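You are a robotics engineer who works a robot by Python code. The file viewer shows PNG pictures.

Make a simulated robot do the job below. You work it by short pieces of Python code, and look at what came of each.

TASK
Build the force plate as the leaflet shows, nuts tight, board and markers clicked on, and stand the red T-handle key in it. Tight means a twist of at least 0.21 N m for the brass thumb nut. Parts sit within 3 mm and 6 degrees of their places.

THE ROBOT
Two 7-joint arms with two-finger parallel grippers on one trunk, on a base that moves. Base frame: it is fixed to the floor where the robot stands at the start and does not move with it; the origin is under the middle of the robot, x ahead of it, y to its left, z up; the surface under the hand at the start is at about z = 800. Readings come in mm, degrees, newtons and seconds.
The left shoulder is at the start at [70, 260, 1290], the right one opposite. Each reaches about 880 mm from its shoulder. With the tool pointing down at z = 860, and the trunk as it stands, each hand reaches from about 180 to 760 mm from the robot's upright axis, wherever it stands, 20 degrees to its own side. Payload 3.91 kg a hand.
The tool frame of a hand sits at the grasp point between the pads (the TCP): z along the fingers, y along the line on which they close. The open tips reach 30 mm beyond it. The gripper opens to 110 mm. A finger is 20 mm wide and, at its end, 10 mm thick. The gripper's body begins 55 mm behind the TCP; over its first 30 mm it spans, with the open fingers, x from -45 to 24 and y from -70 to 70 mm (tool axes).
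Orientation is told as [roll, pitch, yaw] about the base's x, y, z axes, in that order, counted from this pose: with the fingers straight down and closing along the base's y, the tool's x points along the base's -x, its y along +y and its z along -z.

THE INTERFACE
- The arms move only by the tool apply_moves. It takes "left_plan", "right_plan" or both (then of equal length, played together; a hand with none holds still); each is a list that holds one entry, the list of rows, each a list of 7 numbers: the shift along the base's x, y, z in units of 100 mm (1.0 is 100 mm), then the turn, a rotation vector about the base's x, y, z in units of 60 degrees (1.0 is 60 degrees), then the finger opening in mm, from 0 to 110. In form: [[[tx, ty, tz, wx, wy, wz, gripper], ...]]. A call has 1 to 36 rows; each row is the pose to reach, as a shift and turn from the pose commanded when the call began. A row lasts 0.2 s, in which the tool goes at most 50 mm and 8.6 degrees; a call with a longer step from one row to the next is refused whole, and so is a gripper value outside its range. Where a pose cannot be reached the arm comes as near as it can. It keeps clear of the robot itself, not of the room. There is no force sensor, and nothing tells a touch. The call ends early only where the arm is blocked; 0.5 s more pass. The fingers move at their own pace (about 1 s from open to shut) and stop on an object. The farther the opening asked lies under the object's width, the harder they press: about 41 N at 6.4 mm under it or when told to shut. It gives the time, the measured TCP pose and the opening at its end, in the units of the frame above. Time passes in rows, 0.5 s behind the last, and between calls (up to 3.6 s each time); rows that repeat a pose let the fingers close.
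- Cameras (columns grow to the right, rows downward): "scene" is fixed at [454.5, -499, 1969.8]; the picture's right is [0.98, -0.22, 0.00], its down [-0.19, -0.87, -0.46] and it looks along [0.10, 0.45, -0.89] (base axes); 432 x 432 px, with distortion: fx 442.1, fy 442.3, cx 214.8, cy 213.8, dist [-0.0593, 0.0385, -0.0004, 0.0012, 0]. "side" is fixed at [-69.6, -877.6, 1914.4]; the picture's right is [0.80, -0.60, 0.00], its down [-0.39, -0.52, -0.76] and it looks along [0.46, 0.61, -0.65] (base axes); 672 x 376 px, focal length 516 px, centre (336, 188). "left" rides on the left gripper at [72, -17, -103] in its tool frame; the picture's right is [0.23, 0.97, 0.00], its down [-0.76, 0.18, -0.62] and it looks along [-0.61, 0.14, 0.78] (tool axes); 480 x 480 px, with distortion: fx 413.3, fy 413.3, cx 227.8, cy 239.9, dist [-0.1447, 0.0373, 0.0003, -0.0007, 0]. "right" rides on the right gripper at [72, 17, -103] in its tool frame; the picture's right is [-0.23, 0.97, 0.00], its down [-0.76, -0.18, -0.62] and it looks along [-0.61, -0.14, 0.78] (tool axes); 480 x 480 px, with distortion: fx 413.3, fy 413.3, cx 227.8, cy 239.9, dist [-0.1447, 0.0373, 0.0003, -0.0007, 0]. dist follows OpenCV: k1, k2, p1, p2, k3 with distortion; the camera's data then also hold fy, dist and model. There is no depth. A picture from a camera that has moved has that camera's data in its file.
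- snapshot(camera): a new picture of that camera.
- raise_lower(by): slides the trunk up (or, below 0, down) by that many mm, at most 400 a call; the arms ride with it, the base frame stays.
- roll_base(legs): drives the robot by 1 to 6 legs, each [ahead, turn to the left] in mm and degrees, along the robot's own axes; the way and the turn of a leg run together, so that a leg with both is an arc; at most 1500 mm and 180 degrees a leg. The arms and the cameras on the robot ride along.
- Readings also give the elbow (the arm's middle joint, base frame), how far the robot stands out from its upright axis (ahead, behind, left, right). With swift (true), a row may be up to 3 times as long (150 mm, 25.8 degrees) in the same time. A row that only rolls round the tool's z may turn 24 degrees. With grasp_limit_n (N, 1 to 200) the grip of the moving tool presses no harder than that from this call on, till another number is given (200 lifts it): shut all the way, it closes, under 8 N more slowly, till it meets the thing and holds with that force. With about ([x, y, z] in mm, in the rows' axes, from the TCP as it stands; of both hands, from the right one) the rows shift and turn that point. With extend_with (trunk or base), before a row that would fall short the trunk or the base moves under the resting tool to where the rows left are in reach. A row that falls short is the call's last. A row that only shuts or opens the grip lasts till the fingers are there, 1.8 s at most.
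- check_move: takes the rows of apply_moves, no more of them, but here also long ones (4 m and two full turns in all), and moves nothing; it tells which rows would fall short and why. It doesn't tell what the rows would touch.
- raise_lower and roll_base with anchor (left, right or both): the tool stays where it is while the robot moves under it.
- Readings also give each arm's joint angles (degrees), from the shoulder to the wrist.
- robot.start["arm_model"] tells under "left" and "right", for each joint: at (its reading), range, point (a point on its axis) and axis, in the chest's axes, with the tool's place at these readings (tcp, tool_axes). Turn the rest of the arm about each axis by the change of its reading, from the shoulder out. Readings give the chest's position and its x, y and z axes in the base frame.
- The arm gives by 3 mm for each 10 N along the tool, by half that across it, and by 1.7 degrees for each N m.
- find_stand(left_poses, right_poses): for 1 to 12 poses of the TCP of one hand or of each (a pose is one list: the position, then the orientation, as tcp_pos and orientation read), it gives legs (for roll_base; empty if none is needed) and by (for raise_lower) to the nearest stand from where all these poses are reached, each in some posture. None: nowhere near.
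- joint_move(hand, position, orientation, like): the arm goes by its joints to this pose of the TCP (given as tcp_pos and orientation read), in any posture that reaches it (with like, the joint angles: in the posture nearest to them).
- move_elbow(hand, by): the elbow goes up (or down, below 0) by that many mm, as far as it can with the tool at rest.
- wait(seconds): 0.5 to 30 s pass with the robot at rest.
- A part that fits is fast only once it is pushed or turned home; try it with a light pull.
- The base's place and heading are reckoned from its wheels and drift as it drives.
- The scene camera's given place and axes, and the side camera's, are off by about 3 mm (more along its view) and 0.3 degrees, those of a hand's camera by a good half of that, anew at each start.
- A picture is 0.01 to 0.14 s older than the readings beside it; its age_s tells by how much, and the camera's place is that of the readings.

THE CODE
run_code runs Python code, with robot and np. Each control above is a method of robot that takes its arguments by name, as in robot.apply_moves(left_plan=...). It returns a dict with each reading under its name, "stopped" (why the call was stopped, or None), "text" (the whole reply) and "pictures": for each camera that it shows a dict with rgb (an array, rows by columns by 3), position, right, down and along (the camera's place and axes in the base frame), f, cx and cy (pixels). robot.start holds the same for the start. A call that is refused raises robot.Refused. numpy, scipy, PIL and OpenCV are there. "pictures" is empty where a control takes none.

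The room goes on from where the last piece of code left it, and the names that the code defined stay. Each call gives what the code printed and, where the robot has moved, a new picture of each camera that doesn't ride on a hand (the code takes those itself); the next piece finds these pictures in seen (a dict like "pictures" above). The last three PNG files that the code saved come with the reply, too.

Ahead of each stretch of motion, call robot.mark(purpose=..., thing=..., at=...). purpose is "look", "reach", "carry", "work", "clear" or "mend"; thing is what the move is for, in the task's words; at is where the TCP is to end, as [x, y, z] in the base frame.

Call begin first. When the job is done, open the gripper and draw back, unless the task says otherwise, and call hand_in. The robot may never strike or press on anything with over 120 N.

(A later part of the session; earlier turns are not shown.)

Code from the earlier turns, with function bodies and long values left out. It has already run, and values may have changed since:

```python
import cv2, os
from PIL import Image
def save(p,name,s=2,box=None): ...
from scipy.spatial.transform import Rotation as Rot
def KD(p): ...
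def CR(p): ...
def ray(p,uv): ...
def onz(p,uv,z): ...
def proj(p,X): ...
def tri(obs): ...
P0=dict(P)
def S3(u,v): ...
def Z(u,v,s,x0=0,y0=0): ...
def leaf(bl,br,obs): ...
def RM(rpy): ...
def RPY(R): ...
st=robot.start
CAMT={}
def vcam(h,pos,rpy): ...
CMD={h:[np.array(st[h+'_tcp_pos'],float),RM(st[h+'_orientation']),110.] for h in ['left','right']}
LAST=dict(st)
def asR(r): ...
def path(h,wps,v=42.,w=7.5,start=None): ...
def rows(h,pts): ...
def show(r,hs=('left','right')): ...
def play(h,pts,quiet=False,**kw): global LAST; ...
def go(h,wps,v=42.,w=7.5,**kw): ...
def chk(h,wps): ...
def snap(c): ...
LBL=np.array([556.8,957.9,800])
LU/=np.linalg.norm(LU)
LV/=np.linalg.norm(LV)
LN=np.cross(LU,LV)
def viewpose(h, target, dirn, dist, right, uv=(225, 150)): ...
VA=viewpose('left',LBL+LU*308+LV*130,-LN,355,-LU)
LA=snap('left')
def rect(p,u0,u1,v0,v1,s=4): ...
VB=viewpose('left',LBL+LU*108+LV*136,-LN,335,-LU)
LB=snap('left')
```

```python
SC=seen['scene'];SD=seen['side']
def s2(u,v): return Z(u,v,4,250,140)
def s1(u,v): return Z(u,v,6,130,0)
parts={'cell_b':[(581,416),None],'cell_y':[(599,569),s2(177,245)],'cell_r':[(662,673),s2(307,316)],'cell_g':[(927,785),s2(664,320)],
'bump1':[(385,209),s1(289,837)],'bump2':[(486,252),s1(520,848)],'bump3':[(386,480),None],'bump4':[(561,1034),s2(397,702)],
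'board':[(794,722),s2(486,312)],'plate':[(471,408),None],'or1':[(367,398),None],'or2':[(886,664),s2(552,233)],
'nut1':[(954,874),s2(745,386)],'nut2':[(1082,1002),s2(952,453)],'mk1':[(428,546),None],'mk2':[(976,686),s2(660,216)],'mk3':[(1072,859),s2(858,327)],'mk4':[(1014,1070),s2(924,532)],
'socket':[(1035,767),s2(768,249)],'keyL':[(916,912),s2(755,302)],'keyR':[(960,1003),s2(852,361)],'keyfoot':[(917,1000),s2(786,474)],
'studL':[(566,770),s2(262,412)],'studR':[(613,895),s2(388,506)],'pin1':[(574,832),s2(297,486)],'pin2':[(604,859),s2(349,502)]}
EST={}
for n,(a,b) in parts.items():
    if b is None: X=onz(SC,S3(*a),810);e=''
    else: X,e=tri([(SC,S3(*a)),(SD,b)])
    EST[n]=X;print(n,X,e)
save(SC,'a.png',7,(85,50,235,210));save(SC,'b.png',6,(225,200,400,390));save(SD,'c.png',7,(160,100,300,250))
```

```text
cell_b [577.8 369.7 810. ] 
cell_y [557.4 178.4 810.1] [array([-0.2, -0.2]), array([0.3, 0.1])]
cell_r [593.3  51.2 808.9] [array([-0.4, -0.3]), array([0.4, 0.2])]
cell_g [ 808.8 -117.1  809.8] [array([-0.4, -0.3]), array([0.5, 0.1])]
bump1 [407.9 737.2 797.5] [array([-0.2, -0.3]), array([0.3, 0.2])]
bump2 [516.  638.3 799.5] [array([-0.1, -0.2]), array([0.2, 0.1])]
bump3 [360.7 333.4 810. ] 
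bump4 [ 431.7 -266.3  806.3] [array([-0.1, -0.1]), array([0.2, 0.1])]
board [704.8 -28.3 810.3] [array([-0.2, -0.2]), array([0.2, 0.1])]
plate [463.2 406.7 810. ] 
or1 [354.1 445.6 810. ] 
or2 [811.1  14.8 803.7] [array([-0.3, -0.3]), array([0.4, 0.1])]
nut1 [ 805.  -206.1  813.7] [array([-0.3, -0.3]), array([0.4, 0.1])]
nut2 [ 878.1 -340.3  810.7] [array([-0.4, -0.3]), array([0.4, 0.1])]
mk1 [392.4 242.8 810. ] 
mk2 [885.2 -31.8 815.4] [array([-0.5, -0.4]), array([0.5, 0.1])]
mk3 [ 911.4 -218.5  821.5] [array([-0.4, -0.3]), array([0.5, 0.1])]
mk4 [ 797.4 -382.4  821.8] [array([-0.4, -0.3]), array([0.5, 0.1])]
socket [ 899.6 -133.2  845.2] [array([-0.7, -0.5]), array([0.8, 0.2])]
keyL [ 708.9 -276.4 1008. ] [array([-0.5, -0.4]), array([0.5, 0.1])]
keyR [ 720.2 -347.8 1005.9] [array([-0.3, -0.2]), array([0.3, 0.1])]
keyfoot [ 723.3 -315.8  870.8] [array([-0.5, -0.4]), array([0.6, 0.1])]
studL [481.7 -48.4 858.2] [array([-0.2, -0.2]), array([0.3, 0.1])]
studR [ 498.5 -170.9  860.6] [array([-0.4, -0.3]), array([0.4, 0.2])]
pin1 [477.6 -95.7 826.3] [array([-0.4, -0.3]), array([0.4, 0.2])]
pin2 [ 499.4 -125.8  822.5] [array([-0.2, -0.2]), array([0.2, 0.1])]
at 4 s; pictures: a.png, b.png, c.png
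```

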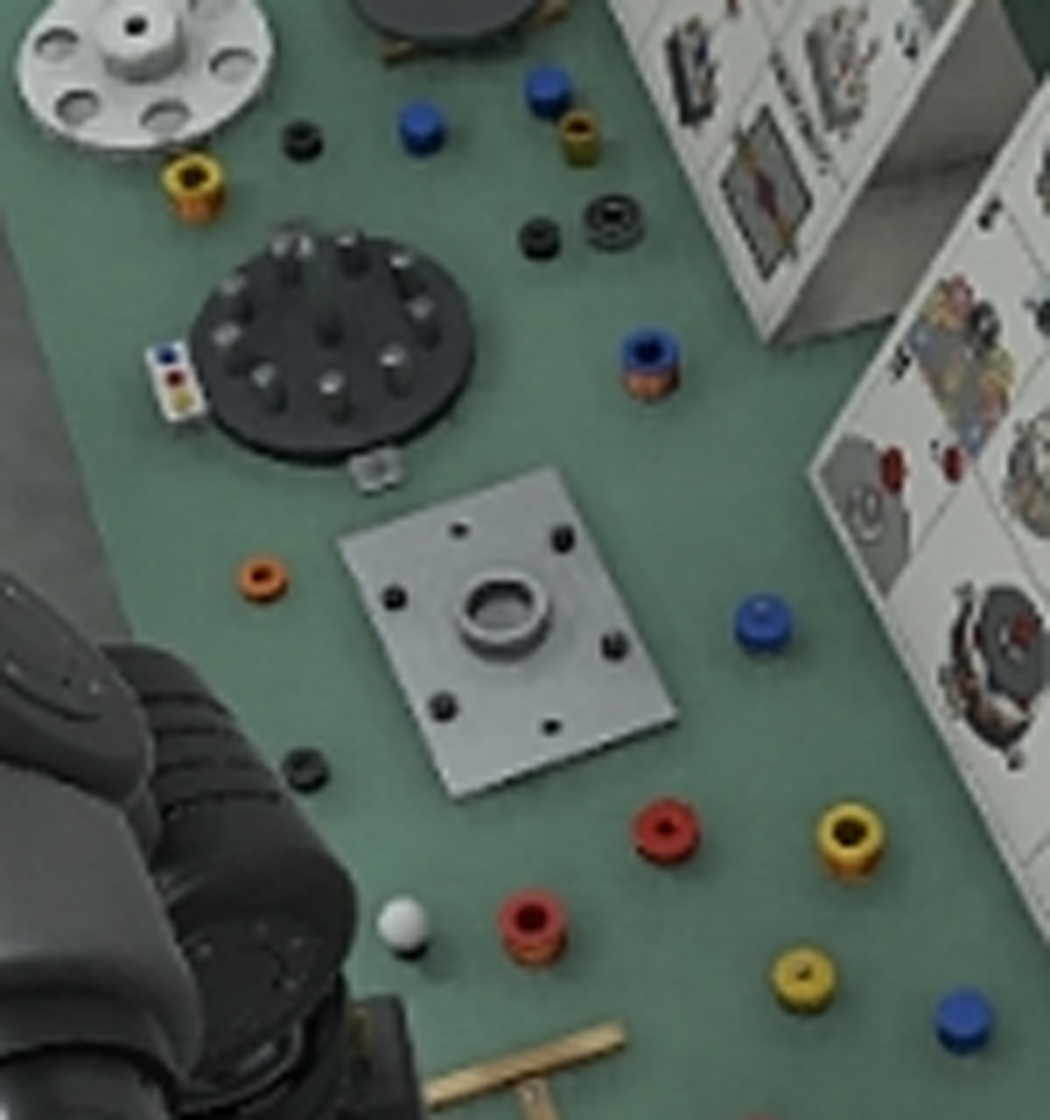

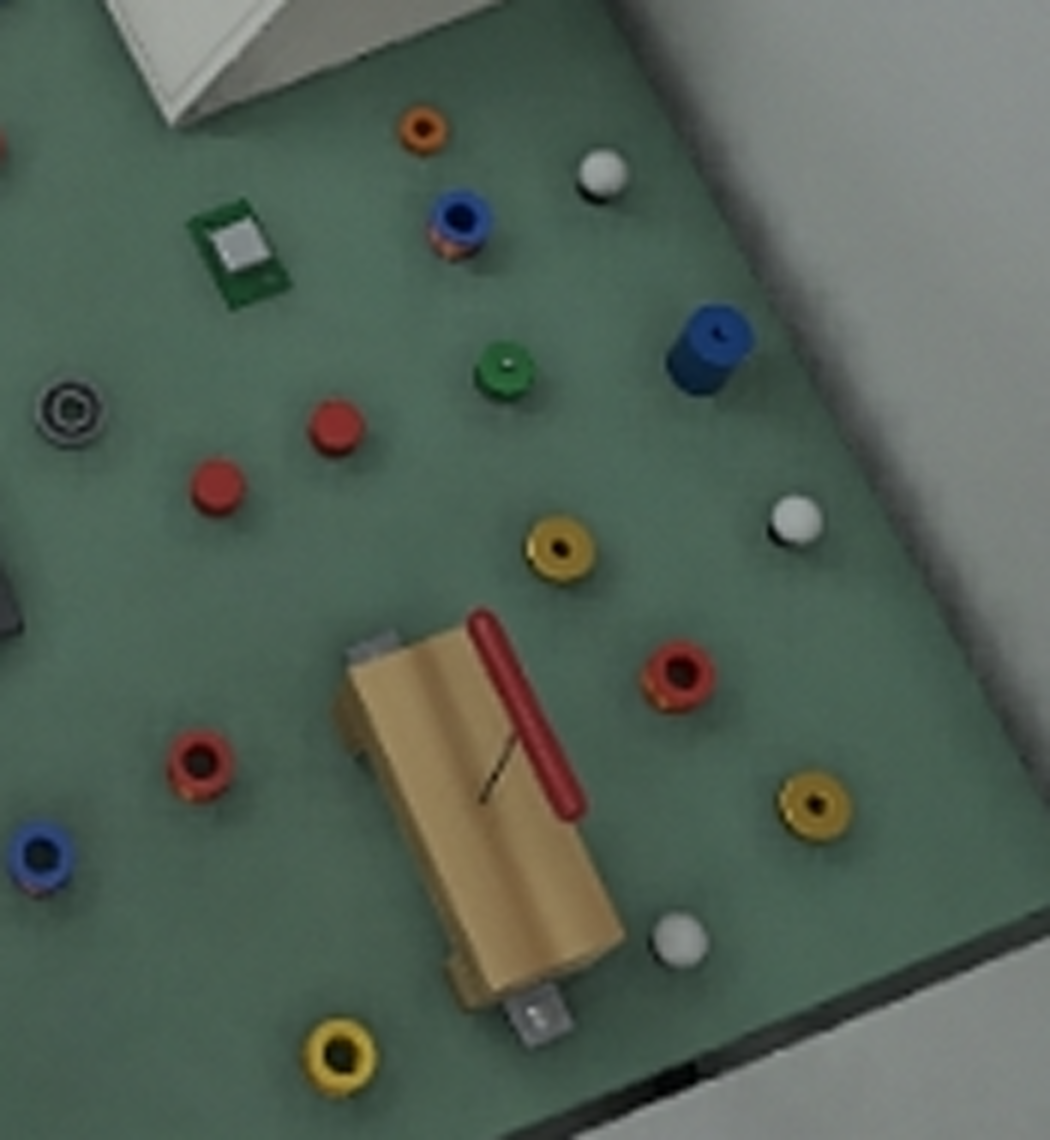

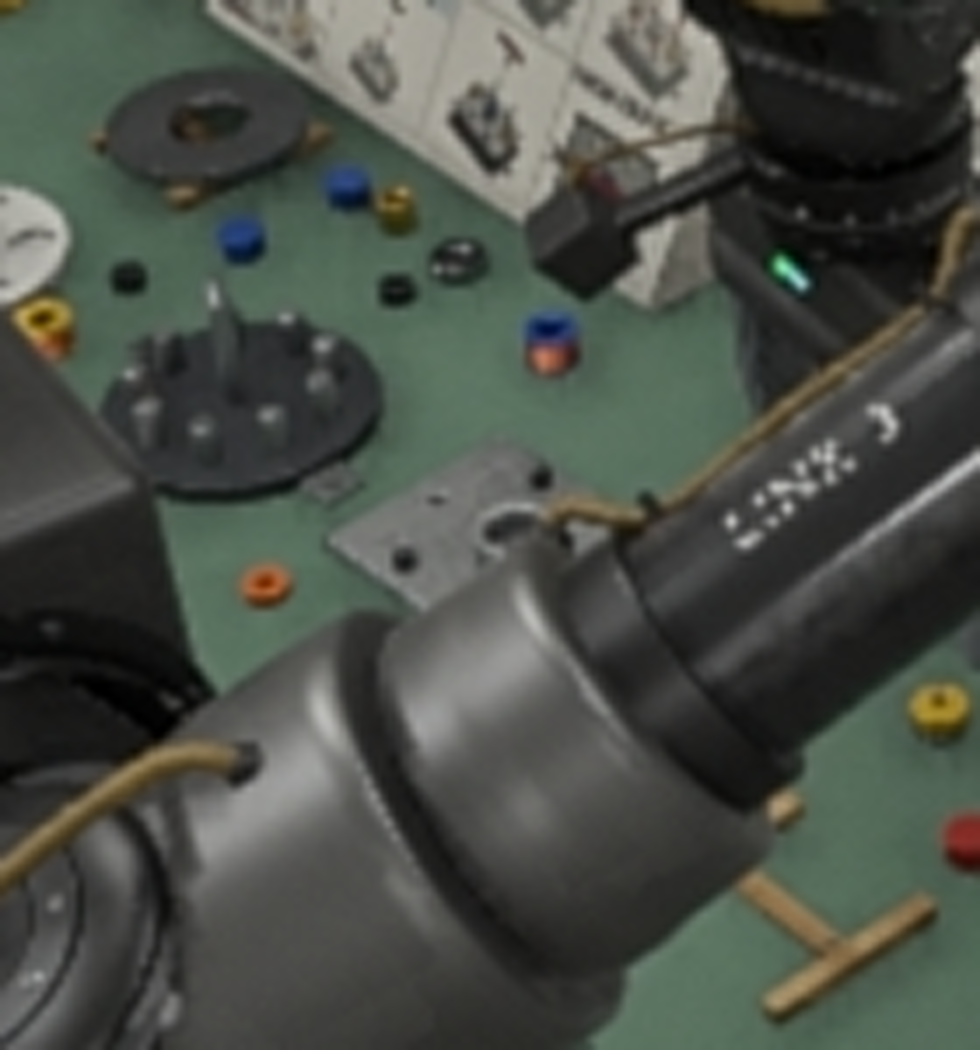

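```python
np.set_printoptions(precision=2,suppress=True,linewidth=150)
for p in (LA,LB):
    print(p['R'].T@(p['position']-p['tcp']), np.degrees(Rot.from_matrix(p['R'].T@CR(p)@CAMT['left'][1].T).as_rotvec()))
for i in range(3):
    r=robot.snapshot(camera='left');p=r['pictures']['left']
    print(r['text']);print(p['position'],np.abs(p['rgb'].astype(int)-LB['rgb']).mean())
AM=st['arm_model']
def fk(h,q,allp=False):
    m=AM[h];T=np.eye(4);pts=[]
    for i in range(7):
        a=np.array(m['axis'][i]);a/=np.linalg.norm(a);pt=np.array(m['point'][i])
        pts.append(T[:3,:3]@pt+T[:3,3])
        Ri=Rot.from_rotvec(a*np.radians(q[i]-m['at'][i])).as_matrix()
        Ti=np.eye(4);Ti[:3,:3]=Ri;Ti[:3,3]=pt-Ri@pt;T=T@Ti
    pos=T[:3,:3]@np.array(m['tcp'])+T[:3,3];R=T[:3,:3]@np.array(m['tool_axes']).T
    return (pos,R,np.array(pts)) if allp else (pos,R)
print(fk('left',LAST['left_joint angles'])[0]+LAST['chest position'],RPY(fk('left',LAST['left_joint angles'])[1]))
print(robot.find_stand(left_poses=[[408,737,835,0,0,8],[354,446,835,0,0,8],[527,-157,850,0,0,8],[444,-64,850,0,0,8]],right_poses=[[911,-218,840,0,0,8],[885,-32,840,0,0,8],[432,-266,835,0,0,8],[490,-110,1060,0,0,98]])['text'])
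print(robot.find_stand(left_poses=[[408,737,835,0,0,8],[354,446,835,0,0,8],[527,-157,850,0,0,8],[444,-64,850,0,0,8]],right_poses=[[905,-218,840,0,-20,8],[880,-32,840,0,-20,8],[432,-266,835,0,0,8],[490,-110,1060,0,0,98]])['text'])
```

```text
[  72.45  -16.75 -104.13] [-0.03 -0.03  0.03]
[  74.04  -16.19 -104.18] [-0.17 -0.04  0.08]
taken
[ 347.5  823.2 1085.4] 0.8516391782407408
taken
[ 347.5  823.2 1085.4] 0.8414236111111111
taken
[ 347.5  823.2 1085.4] 1.684632523148148
[ 466.72  838.92 1042.39] [  8.89 -32.95  -7.49]
legs: None
by: None
legs: None
by: None
at 4 s; pictures: scene, side
```

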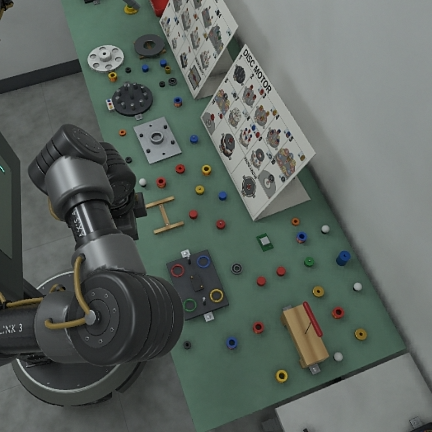

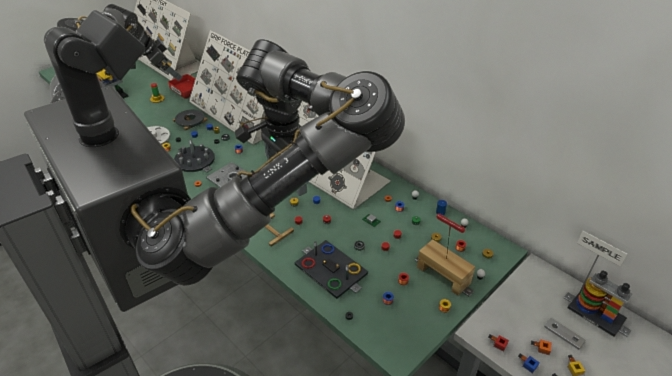

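```python
import time
def rod(a,t):
    K=np.array([[0,-a[2],a[1]],[a[2],0,-a[0]],[-a[1],a[0],0]]);return np.eye(3)+np.sin(t)*K+(1-np.cos(t))*K@K
AX={h:[np.array(a)/np.linalg.norm(a) for a in AM[h]['axis']] for h in AM}
def fkj(h,q):
    m=AM[h];R=np.eye(3);t=np.zeros(3);pts=[];axs=[]
    for i in range(7):
        pt=np.array(m['point'][i]);pts.append(R@pt+t);axs.append(R@AX[h][i])
        Ri=rod(AX[h][i],np.radians(q[i]-m['at'][i]));t=R@(pt-Ri@pt)+t;R=R@Ri
    pos=R@np.array(m['tcp'])+t;Rt=R@np.array(m['tool_axes']).T
    pts=np.array(pts);axs=np.array(axs)
    J=np.r_[np.cross(axs,pos-pts).T,axs.T*200]
    return pos,Rt,J,pts
def ik(h,pos,R,q0,it=60,margin=1):
    rg=np.array(AM[h]['range']);lo=rg[:,0]+margin;hi=rg[:,1]-margin;q=np.clip(np.array(q0,float),lo,hi)
    for k in range(it):
        p,Rt,J,pts=fkj(h,q);e=np.r_[pos-p,Rot.from_matrix(R@Rt.T).as_rotvec()*200]
        if np.linalg.norm(e)<.3:break
        act=np.ones(7)
        for _ in range(3):
            Ja=J*act;dq=np.degrees(Ja.T@np.linalg.solve(Ja@Ja.T+100*np.eye(6),e))
            bad=((q<=lo+1e-6)&(dq<0))|((q>=hi-1e-6)&(dq>0))
            if not bad.any():break
            act[bad]=0
        dq*=min(1,20/max(1e-9,np.abs(dq).max()));q=np.clip(q+dq,lo,hi)
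    return q,np.linalg.norm(e),pts
def tochest(stand,pos,R):
    Rz=Rot.from_euler('z',stand[2],degrees=True).as_matrix()
    return Rz.T@(np.array(pos)-np.array([stand[0],stand[1],stand[3]])),Rz.T@asR(R)
def reach(h,stand,pos,R):
    p,Rr=tochest(stand,pos,R);best=None
    for q0 in (AM[h]['at'],[70,60,-90 ,60,-40,40,90 if h=='left' else -90],[60,30,-40,60,0,60,0]):
        q,e,pts=ik(h,p,Rr,q0)
        if best is None or e<best[1]:best=(q,e,pts)
        if e<.5:break
    return best
t0=time.time()
for zs in (1290,1200,1120,1040):
    for pit in (0,-20):
        out=[]
        for y in(-260,-30):
            xs=[x for x in range(200,860,20) if reach('right',(0,0,0,zs),(x,y,835),(0,pit,0))[1]<1]
            out.append((y,min(xs),max(xs)) if xs else None)
        print(zs,pit,out)
print(time.time()-t0)
```

```text
1290 0 [(-260, 200, 700), (-30, 200, 660)]
1290 -20 [(-260, 200, 760), (-30, 300, 720)]
1200 0 [(-260, 300, 720), (-30, 200, 680)]
1200 -20 [(-260, 360, 800), (-30, 320, 760)]
1120 0 [(-260, 440, 700), (-30, 220, 700)]
1120 -20 [(-260, 420, 800), (-30, 300, 760)]
1040 0 [(-260, 360, 700), (-30, 240, 720)]
1040 -20 [(-260, 440, 820), (-30, 320, 780)]
84.51264929771423
at 4 s; pictures: none, as the robot has not moved
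```

```python
def fkb(h,Q):
    m=AM[h];N=len(Q);R=np.tile(np.eye(3),(N,1,1));t=np.zeros((N,3));pts=[];axs=[]
    for i in range(7):
        a=AX[h][i];pt=np.array(m['point'][i]);pts.append(R@pt+t);axs.append(R@a)
        K=np.array([[0,-a[2],a[1]],[a[2],0,-a[0]],[-a[1],a[0],0]]);th=np.radians(Q[:,i]-m['at'][i])[:,None,None]
        Ri=np.eye(3)+np.sin(th)*K+(1-np.cos(th))*(K@K)
        t=np.einsum('nij,nj->ni',R,pt-Ri@pt)+t;R=R@Ri
    pos=R@np.array(m['tcp'])+t;Rt=R@np.array(m['tool_axes']).T
    pts=np.stack(pts,1);axs=np.stack(axs,1)
    J=np.concatenate([np.cross(axs,pos[:,None]-pts),axs*200],2).transpose(0,2,1)
    return pos,Rt,J,pts
def ikb(h,pos,R,Q0,it=40,margin=4,elb=12):
    rg=np.array(AM[h]['range']);lo=rg[:,0]+margin;hi=rg[:,1]-margin;lo[3]=elb;Q=np.clip(np.array(Q0,float),lo,hi)
    for k in range(it):
        p,Rt,J,pts=fkb(h,Q);e=np.c_[pos-p,Rot.from_matrix(R@Rt.transpose(0,2,1)).as_rotvec()*200]
        act=np.ones_like(Q)
        for _ in range(2):
            Ja=J*act[:,None,:];dq=np.degrees(np.einsum('nji,nj->ni',Ja,np.linalg.solve(Ja@Ja.transpose(0,2,1)+100*np.eye(6),e[...,None])[...,0]))
            act[((Q<=lo+1e-6)&(dq<0))|((Q>=hi-1e-6)&(dq>0))]=0
        dq*=np.minimum(1,20/np.maximum(1e-9,np.abs(dq).max(1)))[:,None];Q=np.clip(Q+dq,lo,hi)
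    return Q,np.linalg.norm(e,axis=1),pts
def tp(x,y,ztip,pit=0,yaw=8):
    R=RM((0,pit,yaw));return np.array([x,y,ztip])-R[:,2]*30,R
need={'right':{'mk3':tp(911,-218,812,-20),'mk3h':tp(880,-218,900,-20),'mk2':tp(885,-32,812,-20),'sock':tp(900,-133,825,-20),'nut2':tp(878,-340,802),'nut2h':tp(860,-340,890),'or2':tp(811,15,802),'b4':tp(432,-266,802),'b4h':tp(432,-266,880),
 'gr':tp(458,-168,818),'grh':tp(458,-168,900),'rd':tp(444,-64,818),'rdh':tp(444,-64,900),'mkp':tp(455,-145,860,-20),'mkph':tp(455,-145,920,-20),'key':tp(490,-110,1090,0,98),'key0':tp(715,-312,1080,0,98)},
 'left':{'b1':tp(408,737,802),'b2':tp(516,638,802),'b3':tp(361,333,802),'b3h':tp(361,333,890),'mk1h':tp(392,243,890),'bl':tp(519,-54,818,0,-20),'ye':tp(534,-157,825,0,-20),'pl':tp(490,-110,850,0,8),'plh':tp(490,-110,900,0,8)}}
stands=[(d*np.cos(np.radians(hd/2)),d*np.sin(np.radians(hd/2)),hd,zs) for d in(120,150,180) for hd in(0,8,16) for zs in(1290,1240,1190)]
res={s:[] for s in stands}
for h in need:
    L=[(s,n)+tochest(s,*need[h][n]) for s in stands for n in need[h]]
    best=np.full(len(L),1e9)
    for q0 in (AM[h]['at'],[70,50,-80,60,-40,40,90 if h=='left' else -90]):
        Q,e,pts=ikb(h,np.array([l[2] for l in L]),np.array([l[3] for l in L]),np.tile(q0,(len(L),1)));best=np.minimum(best,e)
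    for l,e in zip(L,best):
        if e>1: res[l[0]].append(f'{h[0]}:{l[1]}({e:.0f})')
for s in stands: print(np.round(s),res[s])
print('leg',onz(P0['right'],Z(265,45,2),0))
```

```text
28)', 'r:sock(149)', 'r:nut2(210)', 'r:nut2h(161)', 'r:or2(121)', 'r:b4(33)', 'r:b4h(35)', 'r:gr(4)', 'r:mkp(23)', 'r:mkph(46)', 'l:b3(16)', 'l:b3h(60)', 'l:mk1h(80)', 'l:bl(3)', 'l:ye(20)', 'l:pl(79)', 'l:plh(97)']
[ 120.    0.    0. 1190.] ['r:mk3(158)', 'r:mk3h(143)', 'r:mk2(120)', 'r:sock(141)', 'r:nut2(163)', 'r:nut2h(180)', 'r:or2(112)', 'r:b4(26)', 'r:b4h(48)', 'r:grh(7)', 'r:mkp(43)', 'r:mkph(110)', 'l:b3(43)', 'l:b3h(81)', 'l:mk1h(95)', 'l:bl(15)', 'l:ye(20)', 'l:pl(97)', 'l:plh(108)']
[ 120.    8.    8. 1290.] ['r:mk3(163)', 'r:mk3h(143)', 'r:mk2(120)', 'r:sock(140)', 'r:nut2(162)', 'r:nut2h(145)', 'r:or2(115)', 'r:b4(102)', 'r:b4h(36)', 'r:gr(7)', 'r:grh(5)', 'r:mkp(21)', 'r:mkph(56)', 'r:key(21)', 'l:b3(4)', 'l:b3h(26)', 'l:mk1h(56)', 'l:ye(57)', 'l:pl(47)', 'l:plh(64)']
[ 120.    8.    8. 1240.] ['r:mk3(158)', 'r:mk3h(136)', 'r:mk2(114)', 'r:sock(136)', 'r:nut2(153)', 'r:nut2h(195)', 'r:or2(108)', 'r:b4(26)', 'r:b4h(56)', 'r:grh(24)', 'r:mkp(51)', 'r:mkph(76)', 'l:b3(16)', 'l:b3h(44)', 'l:mk1h(69)', 'l:ye(58)', 'l:pl(64)', 'l:plh(78)']
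[ 120.    8.    8. 1190.] ['r:mk3(155)', 'r:mk3h(135)', 'r:mk2(110)', 'r:sock(132)', 'r:nut2(148)', 'r:nut2h(176)', 'r:or2(102)', 'r:b4(45)', 'r:b4h(73)', 'r:gr(12)', 'r:grh(36)', 'r:rdh(9)', 'r:mkp(73)', 'r:mkph(88)', 'l:b3(30)', 'l:b3h(63)', 'l:mk1h(87)', 'l:ye(58)', 'l:pl(78)', 'l:plh(88)']
[ 119.   17.   16. 1290.] ['r:mk3(158)', 'r:mk3h(133)', 'r:mk2(110)', 'r:sock(135)', 'r:nut2(142)', 'r:nut2h(195)', 'r:or2(104)', 'r:b4(74)', 'r:b4h(55)', 'r:gr(6)', 'r:grh(30)', 'r:rdh(7)', 'r:mkp(45)', 'r:mkph(83)', 'r:key(121)', 'l:b3(2)', 'l:b3h(24)', 'l:mk1h(53)', 'l:bl(32)', 'l:ye(103)', 'l:pl(62)', 'l:plh(72)']
[ 119.   17.   16. 1240.] ['r:mk3(150)', 'r:mk3h(126)', 'r:mk2(105)', 'r:sock(125)', 'r:nut2(145)', 'r:nut2h(198)', 'r:or2(93)', 'r:b4(41)', 'r:b4h(79)', 'r:gr(13)', 'r:grh(50)', 'r:rdh(26)', 'r:mkp(77)', 'r:mkph(104)', 'r:key(117)', 'l:b3(17)', 'l:b3h(38)', 'l:mk1h(68)', 'l:bl(33)', 'l:ye(97)', 'l:pl(72)', 'l:plh(83)']
[ 119.   17.   16. 1190.] ['r:mk3(146)', 'r:mk3h(125)', 'r:mk2(89)', 'r:sock(118)', 'r:nut2(189)', 'r:nut2h(179)', 'r:or2(82)', 'r:b4(66)', 'r:b4h(108)', 'r:gr(38)', 'r:grh(64)', 'r:rd(15)', 'r:rdh(40)', 'r:mkp(101)', 'r:mkph(121)', 'r:key(74)', 'l:b3(26)', 'l:b3h(49)', 'l:mk1h(82)', 'l:bl(34)', 'l:ye(99)', 'l:pl(83)', 'l:plh(93)']
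[ 150.    0.    0. 1290.] ['r:mk3(159)', 'r:mk3h(139)', 'r:mk2(124)', 'r:sock(138)', 'r:nut2(206)', 'r:nut2h(154)', 'r:or2(111)', 'r:b4(104)', 'r:b4h(28)', 'r:gr(3)', 'r:mkp(12)', 'r:mkph(45)', 'l:b3h(52)', 'l:mk1h(64)', 'l:bl(2)', 'l:ye(20)', 'l:pl(76)', 'l:plh(94)']
[ 150.    0.    0. 1240.] ['r:mk3(157)', 'r:mk3h(134)', 'r:mk2(112)', 'r:sock(131)', 'r:nut2(163)', 'r:nut2h(187)', 'r:or2(100)', 'r:b4(18)', 'r:b4h(48)', 'r:grh(15)', 'r:mkp(40)', 'r:mkph(64)', 'l:b3(29)', 'l:b3h(76)', 'l:mk1h(88)', 'l:bl(18)', 'l:ye(20)', 'l:pl(94)', 'l:plh(111)']
[ 150.    0.    0. 1190.] ['r:mk3(151)', 'r:mk3h(131)', 'r:mk2(103)', 'r:sock(128)', 'r:nut2(156)', 'r:nut2h(176)', 'r:or2(91)', 'r:b4(37)', 'r:b4h(64)', 'r:gr(4)', 'r:grh(27)', 'r:mkp(61)', 'r:mkph(76)', 'l:b3(59)', 'l:b3h(100)', 'l:mk1h(176)', 'l:bl(30)', 'l:ye(22)', 'l:pl(111)', 'l:plh(121)']
[ 150.   10.    8. 1290.] ['r:mk3(153)', 'r:mk3h(128)', 'r:mk2(109)', 'r:sock(131)', 'r:nut2(156)', 'r:nut2h(192)', 'r:or2(104)', 'r:b4(33)', 'r:b4h(48)', 'r:grh(23)', 'r:mkp(38)', 'r:mkph(73)', 'r:key(97)', 'l:b3(7)', 'l:b3h(38)', 'l:mk1h(59)', 'l:ye(56)', 'l:pl(59)', 'l:plh(77)']
[ 150.   10.    8. 1240.] ['r:mk3(148)', 'r:mk3h(118)', 'r:mk2(100)', 'r:sock(124)', 'r:nut2(152)', 'r:nut2h(119)', 'r:or2(92)', 'r:b4(33)', 'r:b4h(72)', 'r:gr(7)', 'r:grh(43)', 'r:rdh(14)', 'r:mkp(68)', 'r:mkph(94)', 'r:key(66)', 'l:b3(20)', 'l:b3h(60)', 'l:mk1h(163)', 'l:ye(58)', 'l:pl(77)', 'l:plh(92)']
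[ 150.   10.    8. 1190.] ['r:mk3(139)', 'r:mk3h(116)', 'r:mk2(85)', 'r:sock(117)', 'r:nut2(198)', 'r:nut2h(178)', 'r:or2(76)', 'r:b4(59)', 'r:b4h(96)', 'r:gr(31)', 'r:grh(56)', 'r:rd(3)', 'r:rdh(26)', 'r:mkp(90)', 'r:mkph(107)', 'r:key(9)', 'l:b3(44)', 'l:b3h(81)', 'l:mk1h(164)', 'l:bl(10)', 'l:ye(59)', 'l:pl(92)', 'l:plh(103)']
[ 149.   21.   16. 1290.] ['r:mk3(145)', 'r:mk3h(118)', 'r:mk2(92)', 'r:sock(123)', 'r:nut2(147)', 'r:nut2h(124)', 'r:or2(84)', 'r:b4(42)', 'r:b4h(68)', 'r:grh(47)', 'r:rdh(23)', 'r:mkp(60)', 'r:mkph(100)', 'r:key(123)', 'l:b3(8)', 'l:b3h(29)', 'l:mk1h(61)', 'l:bl(31)', 'l:ye(99)', 'l:pl(66)', 'l:plh(79)']
[ 149.   21.   16. 1240.] ['r:mk3(139)', 'r:mk3h(115)', 'r:mk2(82)', 'r:sock(107)', 'r:nut2(195)', 'r:nut2h(103)', 'r:or2(75)', 'r:b4(51)', 'r:b4h(109)', 'r:gr(30)', 'r:grh(69)', 'r:rd(7)', 'r:rdh(43)', 'r:mkp(94)', 'r:mkph(123)', 'r:key(117)', 'l:b3(21)', 'l:b3h(51)', 'l:mk1h(72)', 'l:bl(34)', 'l:ye(96)', 'l:pl(79)', 'l:plh(93)']
[ 149.   21.   16. 1190.] ['r:mk3(132)', 'r:mk3h(114)', 'r:mk2(77)', 'r:sock(103)', 'r:nut2(191)', 'r:nut2h(90)', 'r:or2(69)', 'r:b4(80)', 'r:b4h(175)', 'r:gr(56)', 'r:grh(154)', 'r:rd(31)', 'r:rdh(58)', 'r:mkp(119)', 'r:mkph(140)', 'r:key(42)', 'r:key0(4)', 'l:b3(32)', 'l:b3h(64)', 'l:mk1h(90)', 'l:bl(35)', 'l:ye(99)', 'l:pl(93)', 'l:plh(104)']
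[ 180.    0.    0. 1290.] ['r:mk3(149)', 'r:mk3h(122)', 'r:mk2(110)', 'r:sock(124)', 'r:nut2(196)', 'r:nut2h(185)', 'r:or2(97)', 'r:b4(21)', 'r:b4h(40)', 'r:grh(15)', 'r:mkp(28)', 'r:mkph(61)', 'r:key(27)', 'l:b3(3)', 'l:b3h(66)', 'l:mk1h(75)', 'l:bl(15)', 'l:ye(21)', 'l:pl(89)', 'l:plh(108)']
[ 180.    0.    0. 1240.] ['r:mk3(144)', 'r:mk3h(111)', 'r:mk2(99)', 'r:sock(117)', 'r:nut2(170)', 'r:nut2h(178)', 'r:or2(85)', 'r:b4(25)', 'r:b4h(64)', 'r:grh(34)', 'r:mkp(56)', 'r:mkph(81)', 'r:key(11)', 'l:b3(42)', 'l:b3h(92)', 'l:mk1h(100)', 'l:bl(32)', 'l:ye(24)', 'l:pl(108)', 'l:plh(125)']
[ 180.    0.    0. 1190.] ['r:mk3(138)', 'r:mk3h(109)', 'r:mk2(85)', 'r:sock(110)', 'r:nut2(191)', 'r:nut2h(176)', 'r:or2(73)', 'r:b4(51)', 'r:b4h(85)', 'r:gr(22)', 'r:grh(49)', 'r:rdh(12)', 'r:mkp(78)', 'r:mkph(93)', 'l:b3(73)', 'l:b3h(119)', 'l:mk1h(186)', 'l:bl(44)', 'l:ye(31)', 'l:pl(125)', 'l:plh(132)']
[ 180.   13.    8. 1290.] ['r:mk3(143)', 'r:mk3h(110)', 'r:mk2(92)', 'r:sock(119)', 'r:nut2(172)', 'r:nut2h(126)', 'r:or2(86)', 'r:b4(18)', 'r:b4h(62)', 'r:grh(41)', 'r:rdh(10)', 'r:mkp(53)', 'r:mkph(89)', 'r:key(106)', 'l:b3(8)', 'l:b3h(53)', 'l:mk1h(67)', 'l:bl(1)', 'l:ye(55)', 'l:pl(71)', 'l:plh(90)']
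[ 180.   13.    8. 1240.] ['r:mk3(136)', 'r:mk3h(107)', 'r:mk2(78)', 'r:sock(101)', 'r:nut2(190)', 'r:nut2h(107)', 'r:or2(71)', 'r:b4(44)', 'r:b4h(88)', 'r:gr(24)', 'r:grh(62)', 'r:rdh(29)', 'r:mkp(83)', 'r:mkph(110)', 'r:key(40)', 'l:b3(31)', 'l:b3h(77)', 'l:mk1h(91)', 'l:bl(12)', 'l:ye(59)', 'l:pl(90)', 'l:plh(106)']
[ 180.   13.    8. 1190.] ['r:mk3(125)', 'r:mk3h(105)', 'r:mk2(71)', 'r:sock(95)', 'r:nut2(129)', 'r:nut2h(94)', 'r:or2(63)', 'r:b4(74)', 'r:b4h(113)', 'r:gr(49)', 'r:grh(79)', 'r:rd(18)', 'r:rdh(44)', 'r:mkp(106)', 'r:mkph(127)', 'r:key(25)', 'l:b3(60)', 'l:b3h(100)', 'l:mk1h(172)', 'l:bl(24)', 'l:ye(62)', 'l:pl(106)', 'l:plh(117)']
[ 178.   25.   16. 1290.] ['r:mk3(132)', 'r:mk3h(108)', 'r:mk2(77)', 'r:sock(101)', 'r:nut2(156)', 'r:nut2h(114)', 'r:or2(71)', 'r:b4(28)', 'r:b4h(80)', 'r:gr(12)', 'r:grh(65)', 'r:rdh(38)', 'r:mkp(75)', 'r:mkph(114)', 'r:key(79)', 'l:b3(13)', 'l:b3h(40)', 'l:mk1h(64)', 'l:bl(32)', 'l:ye(96)', 'l:pl(71)', 'l:plh(88)']
[ 178.   25.   16. 1240.] ['r:mk3(123)', 'r:mk3h(105)', 'r:mk2(70)', 'r:sock(96)', 'r:nut2(137)', 'r:nut2h(172)', 'r:or2(63)', 'r:b4(61)', 'r:b4h(123)', 'r:gr(46)', 'r:grh(88)', 'r:rd(22)', 'r:rdh(59)', 'r:mkp(109)', 'r:mkph(138)', 'r:key(73)', 'l:b3(24)', 'l:b3h(60)', 'l:mk1h(80)', 'l:bl(36)', 'l:ye(96)', 'l:pl(88)', 'l:plh(103)']
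[ 178.   25.   16. 1190.] ['r:mk3(119)', 'r:mk3h(109)', 'r:mk2(65)', 'r:sock(92)', 'r:nut2(114)', 'r:nut2h(179)', 'r:or2(57)', 'r:b4(111)', 'r:b4h(146)', 'r:gr(74)', 'r:grh(109)', 'r:rd(46)', 'r:rdh(73)', 'r:mkp(134)', 'r:mkph(158)', 'r:key(56)', 'r:key0(13)', 'l:b3(45)', 'l:b3h(80)', 'l:mk1h(153)', 'l:bl(39)', 'l:ye(100)', 'l:pl(103)', 'l:plh(116)']
leg [ 451.4  -419.64    0.  ]
at 4 s; pictures: none, as the robot has not moved
```

```python
def ikb(h,pos,R,Q0,it=80,margin=2,elb=8):
    rg=np.array(AM[h]['range']);lo=rg[:,0]+margin;hi=rg[:,1]-margin;lo[3]=elb;Q=np.clip(np.array(Q0,float),lo,hi)
    for k in range(it):
        p,Rt,J,pts=fkb(h,Q);e=np.c_[pos-p,Rot.from_matrix(R@Rt.transpose(0,2,1)).as_rotvec()*200]
        act=np.ones_like(Q);lam=(100+200*np.linalg.norm(e,axis=1))[:,None,None]
        for _ in range(3):
            Ja=J*act[:,None,:];dq=np.degrees(np.einsum('nji,nj->ni',Ja,np.linalg.solve(Ja@Ja.transpose(0,2,1)+lam*np.eye(6),e[...,None])[...,0]))
            act[((Q<=lo+1e-6)&(dq<0))|((Q>=hi-1e-6)&(dq>0))]=0
        dq*=np.minimum(1,15/np.maximum(1e-9,np.abs(dq).max(1)))[:,None];Q=np.clip(Q+dq,lo,hi)
    return Q,np.linalg.norm(e,axis=1),pts
def search(stands,need):
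    res={s:[] for s in stands}
    for h in need:
        L=[(s,n)+tochest(s,*need[h][n]) for s in stands for n in need[h]]
        best=np.full(len(L),1e9)
        for q0 in (AM[h]['at'],[70,50,-80,60,-40,40,90 if h=='left' else -90]):
            Q,e,pts=ikb(h,np.array([l[2] for l in L]),np.array([l[3] for l in L]),np.tile(q0,(len(L),1)));best=np.minimum(best,e)
        for l,e in zip(L,best):
            if e>1: res[l[0]].append(f'{h[0]}:{l[1]}({e:.0f})')
    for s in stands: print(np.round(s).astype(int),' '.join(res[s]))
stands=[(d*np.cos(np.radians(hd/2)),d*np.sin(np.radians(hd/2)),hd,zs) for d in(100,140,180) for hd in(0,10) for zs in(1340,1290,1200)]
search(stands,need)
```

```text
[ 100    0    0 1340] r:mk3(172) r:mk3h(145) r:mk2(142) r:sock(153) r:nut2(185) r:nut2h(197) r:or2(135) r:b4(49) r:b4h(33) r:gr(25) r:grh(9) l:b3h(5) l:mk1h(38) l:ye(18) l:pl(23) l:plh(46)
[ 100    0    0 1290] r:mk3(163) r:mk3h(139) r:mk2(129) r:sock(142) r:nut2(174) r:nut2h(193) r:or2(121) r:b4(38) r:b4h(22) r:gr(14) r:grh(3) r:mkph(7) l:b3h(20) l:mk1h(48) l:ye(16) l:pl(46) l:plh(62)
[ 100    0    0 1200] r:mk3(151) r:mk3h(132) r:mk2(110) r:sock(128) r:nut2(157) r:nut2h(190) r:or2(102) r:b4(19) r:b4h(26) r:gr(1) r:mkp(19) r:mkph(35) l:b3(21) l:b3h(54) l:mk1h(71) l:ye(13) l:pl(72) l:plh(80)
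[ 100    9   10 1340] r:mk3(157) r:mk3h(135) r:mk2(119) r:sock(135) r:nut2(156) r:nut2h(192) r:or2(112) r:b4(44) r:b4h(25) r:gr(19) r:grh(2) r:mkph(14) l:b3h(9) l:mk1h(33) l:bl(1) l:ye(60) l:pl(27) l:plh(34)
[ 100    9   10 1290] r:mk3(151) r:mk3h(131) r:mk2(109) r:sock(127) r:nut2(147) r:nut2h(190) r:or2(102) r:b4(32) r:b4h(24) r:gr(9) r:mkp(8) r:mkph(42) l:b3h(18) l:mk1h(49) l:ye(60) l:pl(34) l:plh(47)
[ 100    9   10 1200] r:mk3(143) r:mk3h(127) r:mk2(95) r:sock(118) r:nut2(196) r:nut2h(189) r:or2(87) r:b4(28) r:b4h(54) r:grh(20) r:mkp(55) r:mkph(73) l:b3(18) l:b3h(35) l:mk1h(65) l:ye(61) l:pl(57) l:plh(67)
[ 140    0    0 1340] r:mk3(157) r:mk3h(129) r:mk2(123) r:sock(135) r:nut2(171) r:nut2h(184) r:or2(116) r:b4(38) r:b4h(19) r:gr(13) r:mkph(5) l:b3h(9) l:mk1h(39) l:ye(13) l:pl(42) l:plh(65)
[ 140    0    0 1290] r:mk3(147) r:mk3h(123) r:mk2(109) r:sock(125) r:nut2(194) r:nut2h(180) r:or2(102) r:b4(26) r:b4h(14) r:gr(3) r:mkph(31) l:b3h(39) l:mk1h(54) l:ye(13) l:pl(65) l:plh(83)
[ 140    0    0 1200] r:mk3(135) r:mk3h(116) r:mk2(91) r:sock(111) r:nut2(186) r:nut2h(176) r:or2(83) r:b4(18) r:b4h(45) r:grh(11) r:mkp(44) r:mkph(60) l:b3(40) l:b3h(78) l:mk1h(88) l:bl(17) l:ye(13) l:pl(92) l:plh(101)
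[ 139   12   10 1340] r:mk3(144) r:mk3h(121) r:mk2(102) r:sock(120) r:nut2(144) r:nut2h(180) r:or2(95) r:b4(36) r:b4h(17) r:gr(9) r:mkp(12) r:mkph(37) r:key(18) l:b3h(13) l:mk1h(44) l:ye(55) l:pl(29) l:plh(46)
[ 139   12   10 1290] r:mk3(137) r:mk3h(117) r:mk2(92) r:sock(112) r:nut2(189) r:nut2h(177) r:or2(85) r:b4(21) r:b4h(38) r:grh(16) r:mkp(31) r:mkph(67) r:key(18) l:b3(5) l:b3h(25) l:mk1h(55) l:ye(57) l:pl(46) l:plh(63)
[ 139   12   10 1200] r:mk3(128) r:mk3h(113) r:mk2(78) r:sock(102) r:nut2(183) r:nut2h(176) r:or2(70) r:b4(45) r:b4h(77) r:gr(20) r:grh(47) r:rdh(18) r:mkp(80) r:mkph(98) r:key(4) l:b3(25) l:b3h(56) l:mk1h(75) l:ye(60) l:pl(75) l:plh(86)
[ 180    0    0 1340] r:mk3(141) r:mk3h(114) r:mk2(104) r:sock(118) r:nut2(188) r:nut2h(171) r:or2(98) r:b4(28) r:b4h(6) r:gr(2) r:mkp(10) r:mkph(26) r:key(5) l:b3h(24) l:mk1h(41) l:ye(11) l:pl(58) l:plh(83)
[ 180    0    0 1290] r:mk3(132) r:mk3h(108) r:mk2(90) r:sock(108) r:nut2(181) r:nut2h(167) r:or2(84) r:b4(13) r:b4h(30) r:grh(7) r:mkp(20) r:mkph(53) r:key(6) l:b3h(59) l:mk1h(67) l:bl(10) l:ye(13) l:pl(83) l:plh(102)
[ 180    0    0 1200] r:mk3(119) r:mk3h(102) r:mk2(72) r:sock(94) r:nut2(173) r:nut2h(163) r:or2(65) r:b4(36) r:b4h(69) r:gr(10) r:grh(37) r:rdh(3) r:mkp(66) r:mkph(84) l:b3(60) l:b3h(102) l:mk1h(108) l:bl(37) l:ye(20) l:pl(112) l:plh(121)
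[ 179   16   10 1340] r:mk3(130) r:mk3h(108) r:mk2(85) r:sock(105) r:nut2(182) r:nut2h(168) r:or2(79) r:b4(28) r:b4h(24) r:grh(11) r:mkp(29) r:mkph(58) r:key(44) l:b3h(16) l:mk1h(47) l:ye(52) l:pl(39) l:plh(61)
[ 179   16   10 1290] r:mk3(123) r:mk3h(103) r:mk2(75) r:sock(97) r:nut2(177) r:nut2h(165) r:or2(68) r:b4(12) r:b4h(57) r:grh(40) r:rdh(9) r:mkp(51) r:mkph(88) r:key(45) l:b3(7) l:b3h(42) l:mk1h(60) l:bl(1) l:ye(57) l:pl(61) l:plh(80)
[ 179   16   10 1200] r:mk3(115) r:mk3h(99) r:mk2(62) r:sock(88) r:nut2(171) r:nut2h(162) r:or2(54) r:b4(64) r:b4h(101) r:gr(43) r:grh(74) r:rd(13) r:rdh(39) r:mkp(102) r:mkph(121) r:key(29) l:b3(43) l:b3h(80) l:mk1h(91) l:bl(12) l:ye(63) l:pl(93) l:plh(105)
at 4 s; pictures: none, as the robot has not moved
```

```python
print(fk('right',AM['left']['at'])[0],RPY(fk('right',AM['left']['at'])[1]))
SEEDS=[AM['left']['at'],[90,50,-100,60,-60,20,100],[100,30,-80,110,-70,20,100]]
def search(stands,need,margin=2):
    res={s:[] for s in stands}
    for h in need:
        L=[(s,n)+tochest(s,*need[h][n]) for s in stands for n in need[h]]
        best=np.full(len(L),1e9)
        for q0 in SEEDS:
            Q,e,pts=ikb(h,np.array([l[2] for l in L]),np.array([l[3] for l in L]),np.tile(q0,(len(L),1)),margin=margin);best=np.minimum(best,e)
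        for l,e in zip(L,best):
            if e>1: res[l[0]].append(f'{h[0]}:{l[1]}({e:.0f})')
    for s in stands: print(np.round(s).astype(int),' '.join(res[s]))
need={'right':{'mk3':tp(911,-218,812,-20),'mk3h':tp(880,-218,900,-20),'mk2':tp(885,-32,812,-20),'sock':tp(900,-133,825,-20),'nut2':tp(878,-340,802),'nut2h':tp(860,-340,890),'or2':tp(811,15,802),'b4':tp(432,-266,802,0,60),'b4h':tp(432,-266,880,0,60),
 'gr':tp(458,-168,818,0,53),'grh':tp(458,-168,900,0,53),'rd':tp(444,-64,818,0,53),'rdh':tp(444,-64,900,0,53),'mkp':tp(455,-145,860,-20,60),'mkph':tp(455,-145,920,-20,60),'key':tp(490,-110,1090,0,98),'key0':tp(715,-312,1080,0,98)},
 'left':{'b1':tp(408,737,802),'b2':tp(516,638,802),'b3':tp(361,333,802,0,-45),'b3h':tp(361,333,890,0,-45),'mk1h':tp(392,243,890,0,-45),'bl':tp(519,-54,818,0,-40),'ye':tp(534,-157,825,0,-40),'pl':tp(490,-110,850,0,-40),'plh':tp(490,-110,900,0,-40)}}
stands=[(d*np.cos(np.radians(hd/2)),d*np.sin(np.radians(hd/2)),hd,zs) for d in(100,140,180) for hd in(0,10) for zs in(1340,1290,1200)]
search(stands,need)
```

```text
[ 549.39 -247.03 -121.22] [ 0.01 -0.01 -0.  ]
[ 100    0    0 1340] r:mk3(47) r:mk2(57) r:sock(43) r:nut2(78) r:nut2h(45) r:or2(71) l:ye(18)
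[ 100    0    0 1290] r:mk3(31) r:mk2(41) r:sock(28) r:nut2(65) r:nut2h(38) r:or2(58) l:b3h(18) l:mk1h(6) l:ye(16)
[ 100    0    0 1200] r:mk3(11) r:mk2(21) r:sock(9) r:nut2(49) r:nut2h(32) r:or2(41) r:b4h(10) r:mkp(4) r:mkph(21) l:b3(19) l:b3h(53) l:mk1h(39) l:ye(13)
[ 100    9   10 1340] r:mk3(13) r:mk2(20) r:sock(7) r:nut2(49) r:nut2h(19) r:or2(38) l:bl(1) l:ye(60) l:pl(27) l:plh(29)
[ 100    9   10 1290] r:mk2(5) r:nut2(37) r:nut2h(13) r:or2(25) r:b4h(3) r:mkph(24) l:ye(60) l:pl(29) l:plh(30)
[ 100    9   10 1200] r:nut2(23) r:nut2h(9) r:or2(10) r:b4(9) r:b4h(39) r:grh(20) r:mkp(38) r:mkph(56) l:b3h(25) l:mk1h(5) l:ye(61) l:pl(31) l:plh(30)
[ 140    0    0 1340] r:mk3(18) r:mk2(30) r:sock(14) r:nut2(51) r:nut2h(20) r:or2(48) l:b3h(8) l:ye(13)
[ 140    0    0 1290] r:mk3(2) r:mk2(14) r:nut2(39) r:nut2h(13) r:or2(35) r:b4h(1) r:mkph(19) l:b3h(39) l:mk1h(30) l:ye(13)
[ 140    0    0 1200] r:nut2(24) r:nut2h(9) r:or2(19) r:b4(7) r:b4h(37) r:grh(11) r:mkp(32) r:mkph(50) l:b3(40) l:b3h(78) l:mk1h(66) l:ye(13)
[ 139   12   10 1340] r:nut2(24) r:or2(14) r:mkph(19) r:key(17) l:ye(55) l:pl(27) l:plh(30)
[ 139   12   10 1290] r:nut2(12) r:or2(2) r:b4h(26) r:grh(16) r:rdh(5) r:mkp(12) r:mkph(50) r:key(18) l:b3h(17) l:ye(57) l:pl(30) l:plh(33)
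[ 139   12   10 1200] r:b4(32) r:b4h(66) r:gr(19) r:grh(47) r:rd(5) r:rdh(18) r:mkp(64) r:mkph(84) r:key(3) l:b3(18) l:b3h(52) l:mk1h(32) l:ye(60) l:pl(34) l:plh(34)
[ 180    0    0 1340] r:mk2(4) r:nut2(26) r:or2(26) r:mkph(14) r:key(4) l:b3h(24) l:mk1h(21) l:ye(11)
[ 180    0    0 1290] r:nut2(14) r:or2(14) r:b4h(25) r:grh(7) r:rdh(9) r:mkp(7) r:mkph(44) r:key(5) l:b3h(58) l:mk1h(53) l:ye(13)
[ 180    0    0 1200] r:b4(32) r:b4h(64) r:gr(10) r:grh(37) r:rd(8) r:rdh(11) r:mkp(58) r:mkph(77) l:b3(60) l:b3h(101) l:mk1h(92) l:ye(16) l:pl(5) l:plh(12)
[ 179   16   10 1340] r:b4h(12) r:grh(11) r:rdh(13) r:mkph(39) r:key(43) l:b3h(9) l:ye(52) l:pl(29) l:plh(34)
[ 179   16   10 1290] r:b4h(47) r:grh(40) r:rd(7) r:rdh(20) r:mkp(31) r:mkph(73) r:key(44) l:b3h(40) l:mk1h(23) l:bl(1) l:ye(57) l:pl(34) l:plh(38)
[ 179   16   10 1200] r:b4(54) r:b4h(90) r:gr(43) r:grh(74) r:rd(22) r:rdh(42) r:mkp(89) r:mkph(111) r:key(28) l:b3(41) l:b3h(78) l:mk1h(58) l:bl(5) l:ye(63) l:pl(40) l:plh(41)
at 4 s; pictures: none, as the robot has not moved
```

```python
def alt(x,y,z,pit,hands,yaws=None):
    o=[]
    for h in hands:
        for yw in (yaws or ([8,53,98] if h=='right' else [8,-37,-82])): o.append((h,)+tp(x,y,z,pit,yw))
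    return o
Lh,Rh,Bh=['left'],['right'],['left','right']
N2={'mk3':alt(911,-218,812,-18,Bh,[8]),'mk2':alt(885,-32,812,-18,Bh,[8]),'sock':alt(900,-133,825,-18,Bh,[8]),'nut2':alt(878,-340,802,0,Rh,[8]),'or2':alt(811,15,802,0,Bh,[8]),'cg':alt(809,-117,806,0,Bh,[8]),
'b4h':alt(432,-266,870,0,Rh),'b1':alt(408,737,802,0,Lh,[8,53]),'b2':alt(516,638,802,0,Lh,[8,53]),'b3h':alt(361,333,870,0,Lh),'mk1h':alt(392,243,880,0,Lh),
'grhR':alt(458,-168,890,0,Rh,[53]),'rdhL':alt(444,-64,890,0,Lh,[-37]),'yeL':alt(534,-157,830,0,Lh,[-37]),'plhL':alt(490,-110,900,0,Lh,[-37]),'mkphR':alt(490,-145,910,-18,Rh,[53,98]),'mkphL':alt(490,-75,910,-18,Lh,[-37,-82]),'key':alt(490,-110,1090,0,Rh,[98])}
def search2(stands,N2):
    ok={}
    for h in Bh:
        L=[(s,n)+tochest(s,a[1],a[2]) for s in stands for n in N2 for a in N2[n] if a[0]==h]
        for q0 in SEEDS[:2]:
            Q,e,pts=ikb(h,np.array([l[2] for l in L]),np.array([l[3] for l in L]),np.tile(q0,(len(L),1)),it=60)
            for l,ee in zip(L,e): ok[l[0],l[1]]=min(ok.get((l[0],l[1]),1e9),ee)
    for s in stands: print(np.round(s).astype(int),' '.join(f'{n}({ok[s,n]:.0f})' for n in N2 if ok[s,n]>1.5))
search2([(x,y,hd,zs) for x in(150,180,210) for y in(-60,-120) for hd in(0,8) for zs in(1230,1290,1350)],N2)
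```

```text
[ 150  -60    0 1230] mk2(8) nut2(19) b4h(25) b3h(45) mk1h(57) rdhL(35) plhL(9)
[ 150  -60    0 1290] mk3(6) mk2(21) sock(9) nut2(30) or2(8) cg(10) b3h(13) mk1h(28) rdhL(22)
[ 150  -60    0 1350] mk3(24) mk2(37) sock(27) nut2(45) or2(24) cg(25) rdhL(5)
[ 150  -60    8 1230] or2(12) b4h(50) b3h(28) mk1h(34) grhR(15) rdhL(16) yeL(10) mkphR(5)
[ 150  -60    8 1290] mk2(4) nut2(7) or2(23) b4h(20) mk1h(7) rdhL(4) yeL(9)
[ 150  -60    8 1350] mk2(21) nut2(22) or2(39) yeL(7)
[ 150 -120    0 1230] mk3(2) sock(11) nut2(20) cg(11) b4h(10) b3h(17) mk1h(43) rdhL(35) plhL(13)
[ 150 -120    0 1290] mk3(15) mk2(7) sock(24) nut2(31) cg(22) mk1h(15) rdhL(22) plhL(2)
[ 150 -120    0 1350] mk3(34) mk2(24) sock(41) nut2(47) or2(14) cg(38) b1(12) rdhL(5)
[ 150 -120    8 1230] mk2(10) or2(11) b4h(35) b3h(3) mk1h(23) grhR(8) rdhL(17)
[ 150 -120    8 1290] mk2(24) nut2(8) or2(22) b4h(6) grhR(4) rdhL(5)
[ 150 -120    8 1350] mk3(6) mk2(42) sock(14) nut2(23) or2(38) cg(15) b1(16)
[ 180  -60    0 1230] b4h(44) b3h(58) mk1h(75) grhR(6) rdhL(49) plhL(24)
[ 180  -60    0 1290] mk2(3) nut2(11) b4h(15) b3h(25) mk1h(44) rdhL(35) plhL(13)
[ 180  -60    0 1350] mk3(4) mk2(17) sock(7) nut2(26) or2(6) cg(8) mk1h(3) rdhL(18)
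[ 180  -60    8 1230] b4h(68) b3h(43) mk1h(53) grhR(29) rdhL(31) yeL(11) plhL(5) mkphR(24)
[ 180  -60    8 1290] or2(7) b4h(36) b3h(13) mk1h(25) grhR(7) rdhL(18) yeL(9) key(4)
[ 180  -60    8 1350] mk2(3) nut2(3) or2(23) rdhL(2) yeL(5) key(3)
[ 180 -120    0 1230] nut2(2) b4h(27) b3h(27) mk1h(60) grhR(11) rdhL(50) plhL(29)
[ 180 -120    0 1290] sock(5) nut2(13) cg(6) mk1h(29) rdhL(36) plhL(17)
[ 180 -120    0 1350] mk3(13) mk2(5) sock(22) nut2(28) cg(21) b1(6) rdhL(18)
[ 180 -120    8 1230] b4h(51) b3h(17) mk1h(41) grhR(19) rdhL(32) plhL(10) mkphR(3)
[ 180 -120    8 1290] mk2(7) or2(4) b4h(21) mk1h(13) grhR(17) rdhL(19)
[ 180 -120    8 1350] mk2(24) nut2(4) or2(20) b1(9) grhR(2) rdhL(3)
[ 210  -60    0 1230] b4h(62) b3h(68) mk1h(92) grhR(21) rdhL(64) plhL(39) mkphR(17)
[ 210  -60    0 1290] b4h(31) b3h(34) mk1h(59) grhR(5) rdhL(49) plhL(27)
[ 210  -60    0 1350] nut2(8) mk1h(15) rdhL(30) plhL(10)
[ 210  -60    8 1230] b4h(84) b3h(57) mk1h(72) grhR(45) rdhL(46) yeL(14) plhL(20) mkphR(43) key(12)
[ 210  -60    8 1290] b4h(51) b3h(25) mk1h(41) grhR(23) rdhL(32) yeL(11) plhL(9) mkphR(18) key(19)
[ 210  -60    8 1350] or2(8) b4h(7) grhR(9) rdhL(15) yeL(5) key(18)
[ 210 -120    0 1230] b4h(43) b3h(34) mk1h(74) grhR(21) rdhL(53) yeL(5) plhL(44) mkphL(14)
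[ 210 -120    0 1290] b4h(14) b3h(4) mk1h(42) grhR(16) rdhL(49) plhL(31)
[ 210 -120    0 1350] sock(4) nut2(9) cg(6) b1(2) rdhL(30) plhL(15)
[ 210 -120    8 1230] b4h(65) b3h(29) mk1h(58) grhR(31) rdhL(47) plhL(25) mkphR(20)
[ 210 -120    8 1290] b4h(35) mk1h(28) grhR(26) rdhL(33) plhL(13)
[ 210 -120    8 1350] mk2(8) or2(2) b1(3) grhR(15) rdhL(15)
at 4 s; pictures: none, as the robot has not moved
```

```python
def table(stand,h,pts,yaws,pit=0,margin=6):
    L=[(n,yw)+tochest(stand,*tp(*pts[n],pit,yw)) for n in pts for yw in yaws];best=np.full(len(L),1e9)
    for q0 in SEEDS:
        Q,e,_=ikb(h,np.array([l[2] for l in L]),np.array([l[3] for l in L]),np.tile(q0,(len(L),1)),margin=margin);best=np.minimum(best,e)
    best=best.reshape(len(pts),len(yaws))
    print(stand,h,'pit',pit,'yaws',yaws,' | '.join(n+' '+','.join(f'{v:.0f}' for v in b) for n,b in zip(pts,best)))
pts={'rd':(444,-64,818),'rdh':(444,-64,900),'gr':(458,-168,818),'grh':(458,-168,900),'bl':(519,-54,818),'ye':(534,-157,818),'c':(490,-110,900)}
for s in [(160,-110,4,1330),(160,-110,4,1390),(195,-110,6,1340),(195,-110,6,1400)]:
    table(s,'right',pts,[8,53,98,143]);table(s,'left',pts,[8,-37,-82,-127])
```

```text
(160, -110, 4, 1330) right pit 0 yaws [8, 53, 98, 143] rd 53,0,0,0 | rdh 89,2,0,0 | gr 44,0,0,0 | grh 77,0,0,0 | bl 27,0,0,0 | ye 21,0,0,0 | c 71,0,0,0
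(160, -110, 4, 1330) left pit 0 yaws [8, -37, -82, -127] rd 62,0,0,0 | rdh 100,19,0,0 | gr 60,0,0,0 | grh 100,9,3,3 | bl 40,0,0,0 | ye 34,0,0,0 | c 89,0,0,0
(160, -110, 4, 1390) right pit 0 yaws [8, 53, 98, 143] rd 23,0,0,0 | rdh 64,0,0,0 | gr 17,0,0,0 | grh 53,0,0,0 | bl 0,0,0,0 | ye 0,0,0,0 | c 48,0,0,0
(160, -110, 4, 1390) left pit 0 yaws [8, -37, -82, -127] rd 31,0,0,0 | rdh 73,0,0,0 | gr 25,0,0,0 | grh 72,0,0,0 | bl 11,0,0,0 | ye 1,0,0,0 | c 63,0,0,0
(195, -110, 6, 1340) right pit 0 yaws [8, 53, 98, 143] rd 60,0,0,0 | rdh 99,18,0,0 | gr 50,0,0,0 | grh 86,17,0,0 | bl 39,0,0,0 | ye 31,0,0,0 | c 83,2,0,0
(195, -110, 6, 1340) left pit 0 yaws [8, -37, -82, -127] rd 63,0,0,0 | rdh 102,27,0,0 | gr 61,5,5,5 | grh 104,19,15,15 | bl 44,0,0,0 | ye 39,0,0,0 | c 94,7,0,0
(195, -110, 6, 1400) right pit 0 yaws [8, 53, 98, 143] rd 28,0,0,0 | rdh 71,0,0,0 | gr 21,0,0,0 | grh 60,0,0,0 | bl 8,0,0,0 | ye 4,0,0,0 | c 58,0,0,0
(195, -110, 6, 1400) left pit 0 yaws [8, -37, -82, -127] rd 31,0,0,0 | rdh 73,7,0,0 | gr 25,0,0,0 | grh 74,8,8,8 | bl 14,0,0,0 | ye 4,0,0,0 | c 66,0,0,0
at 4 s; pictures: none, as the robot has not moved
```

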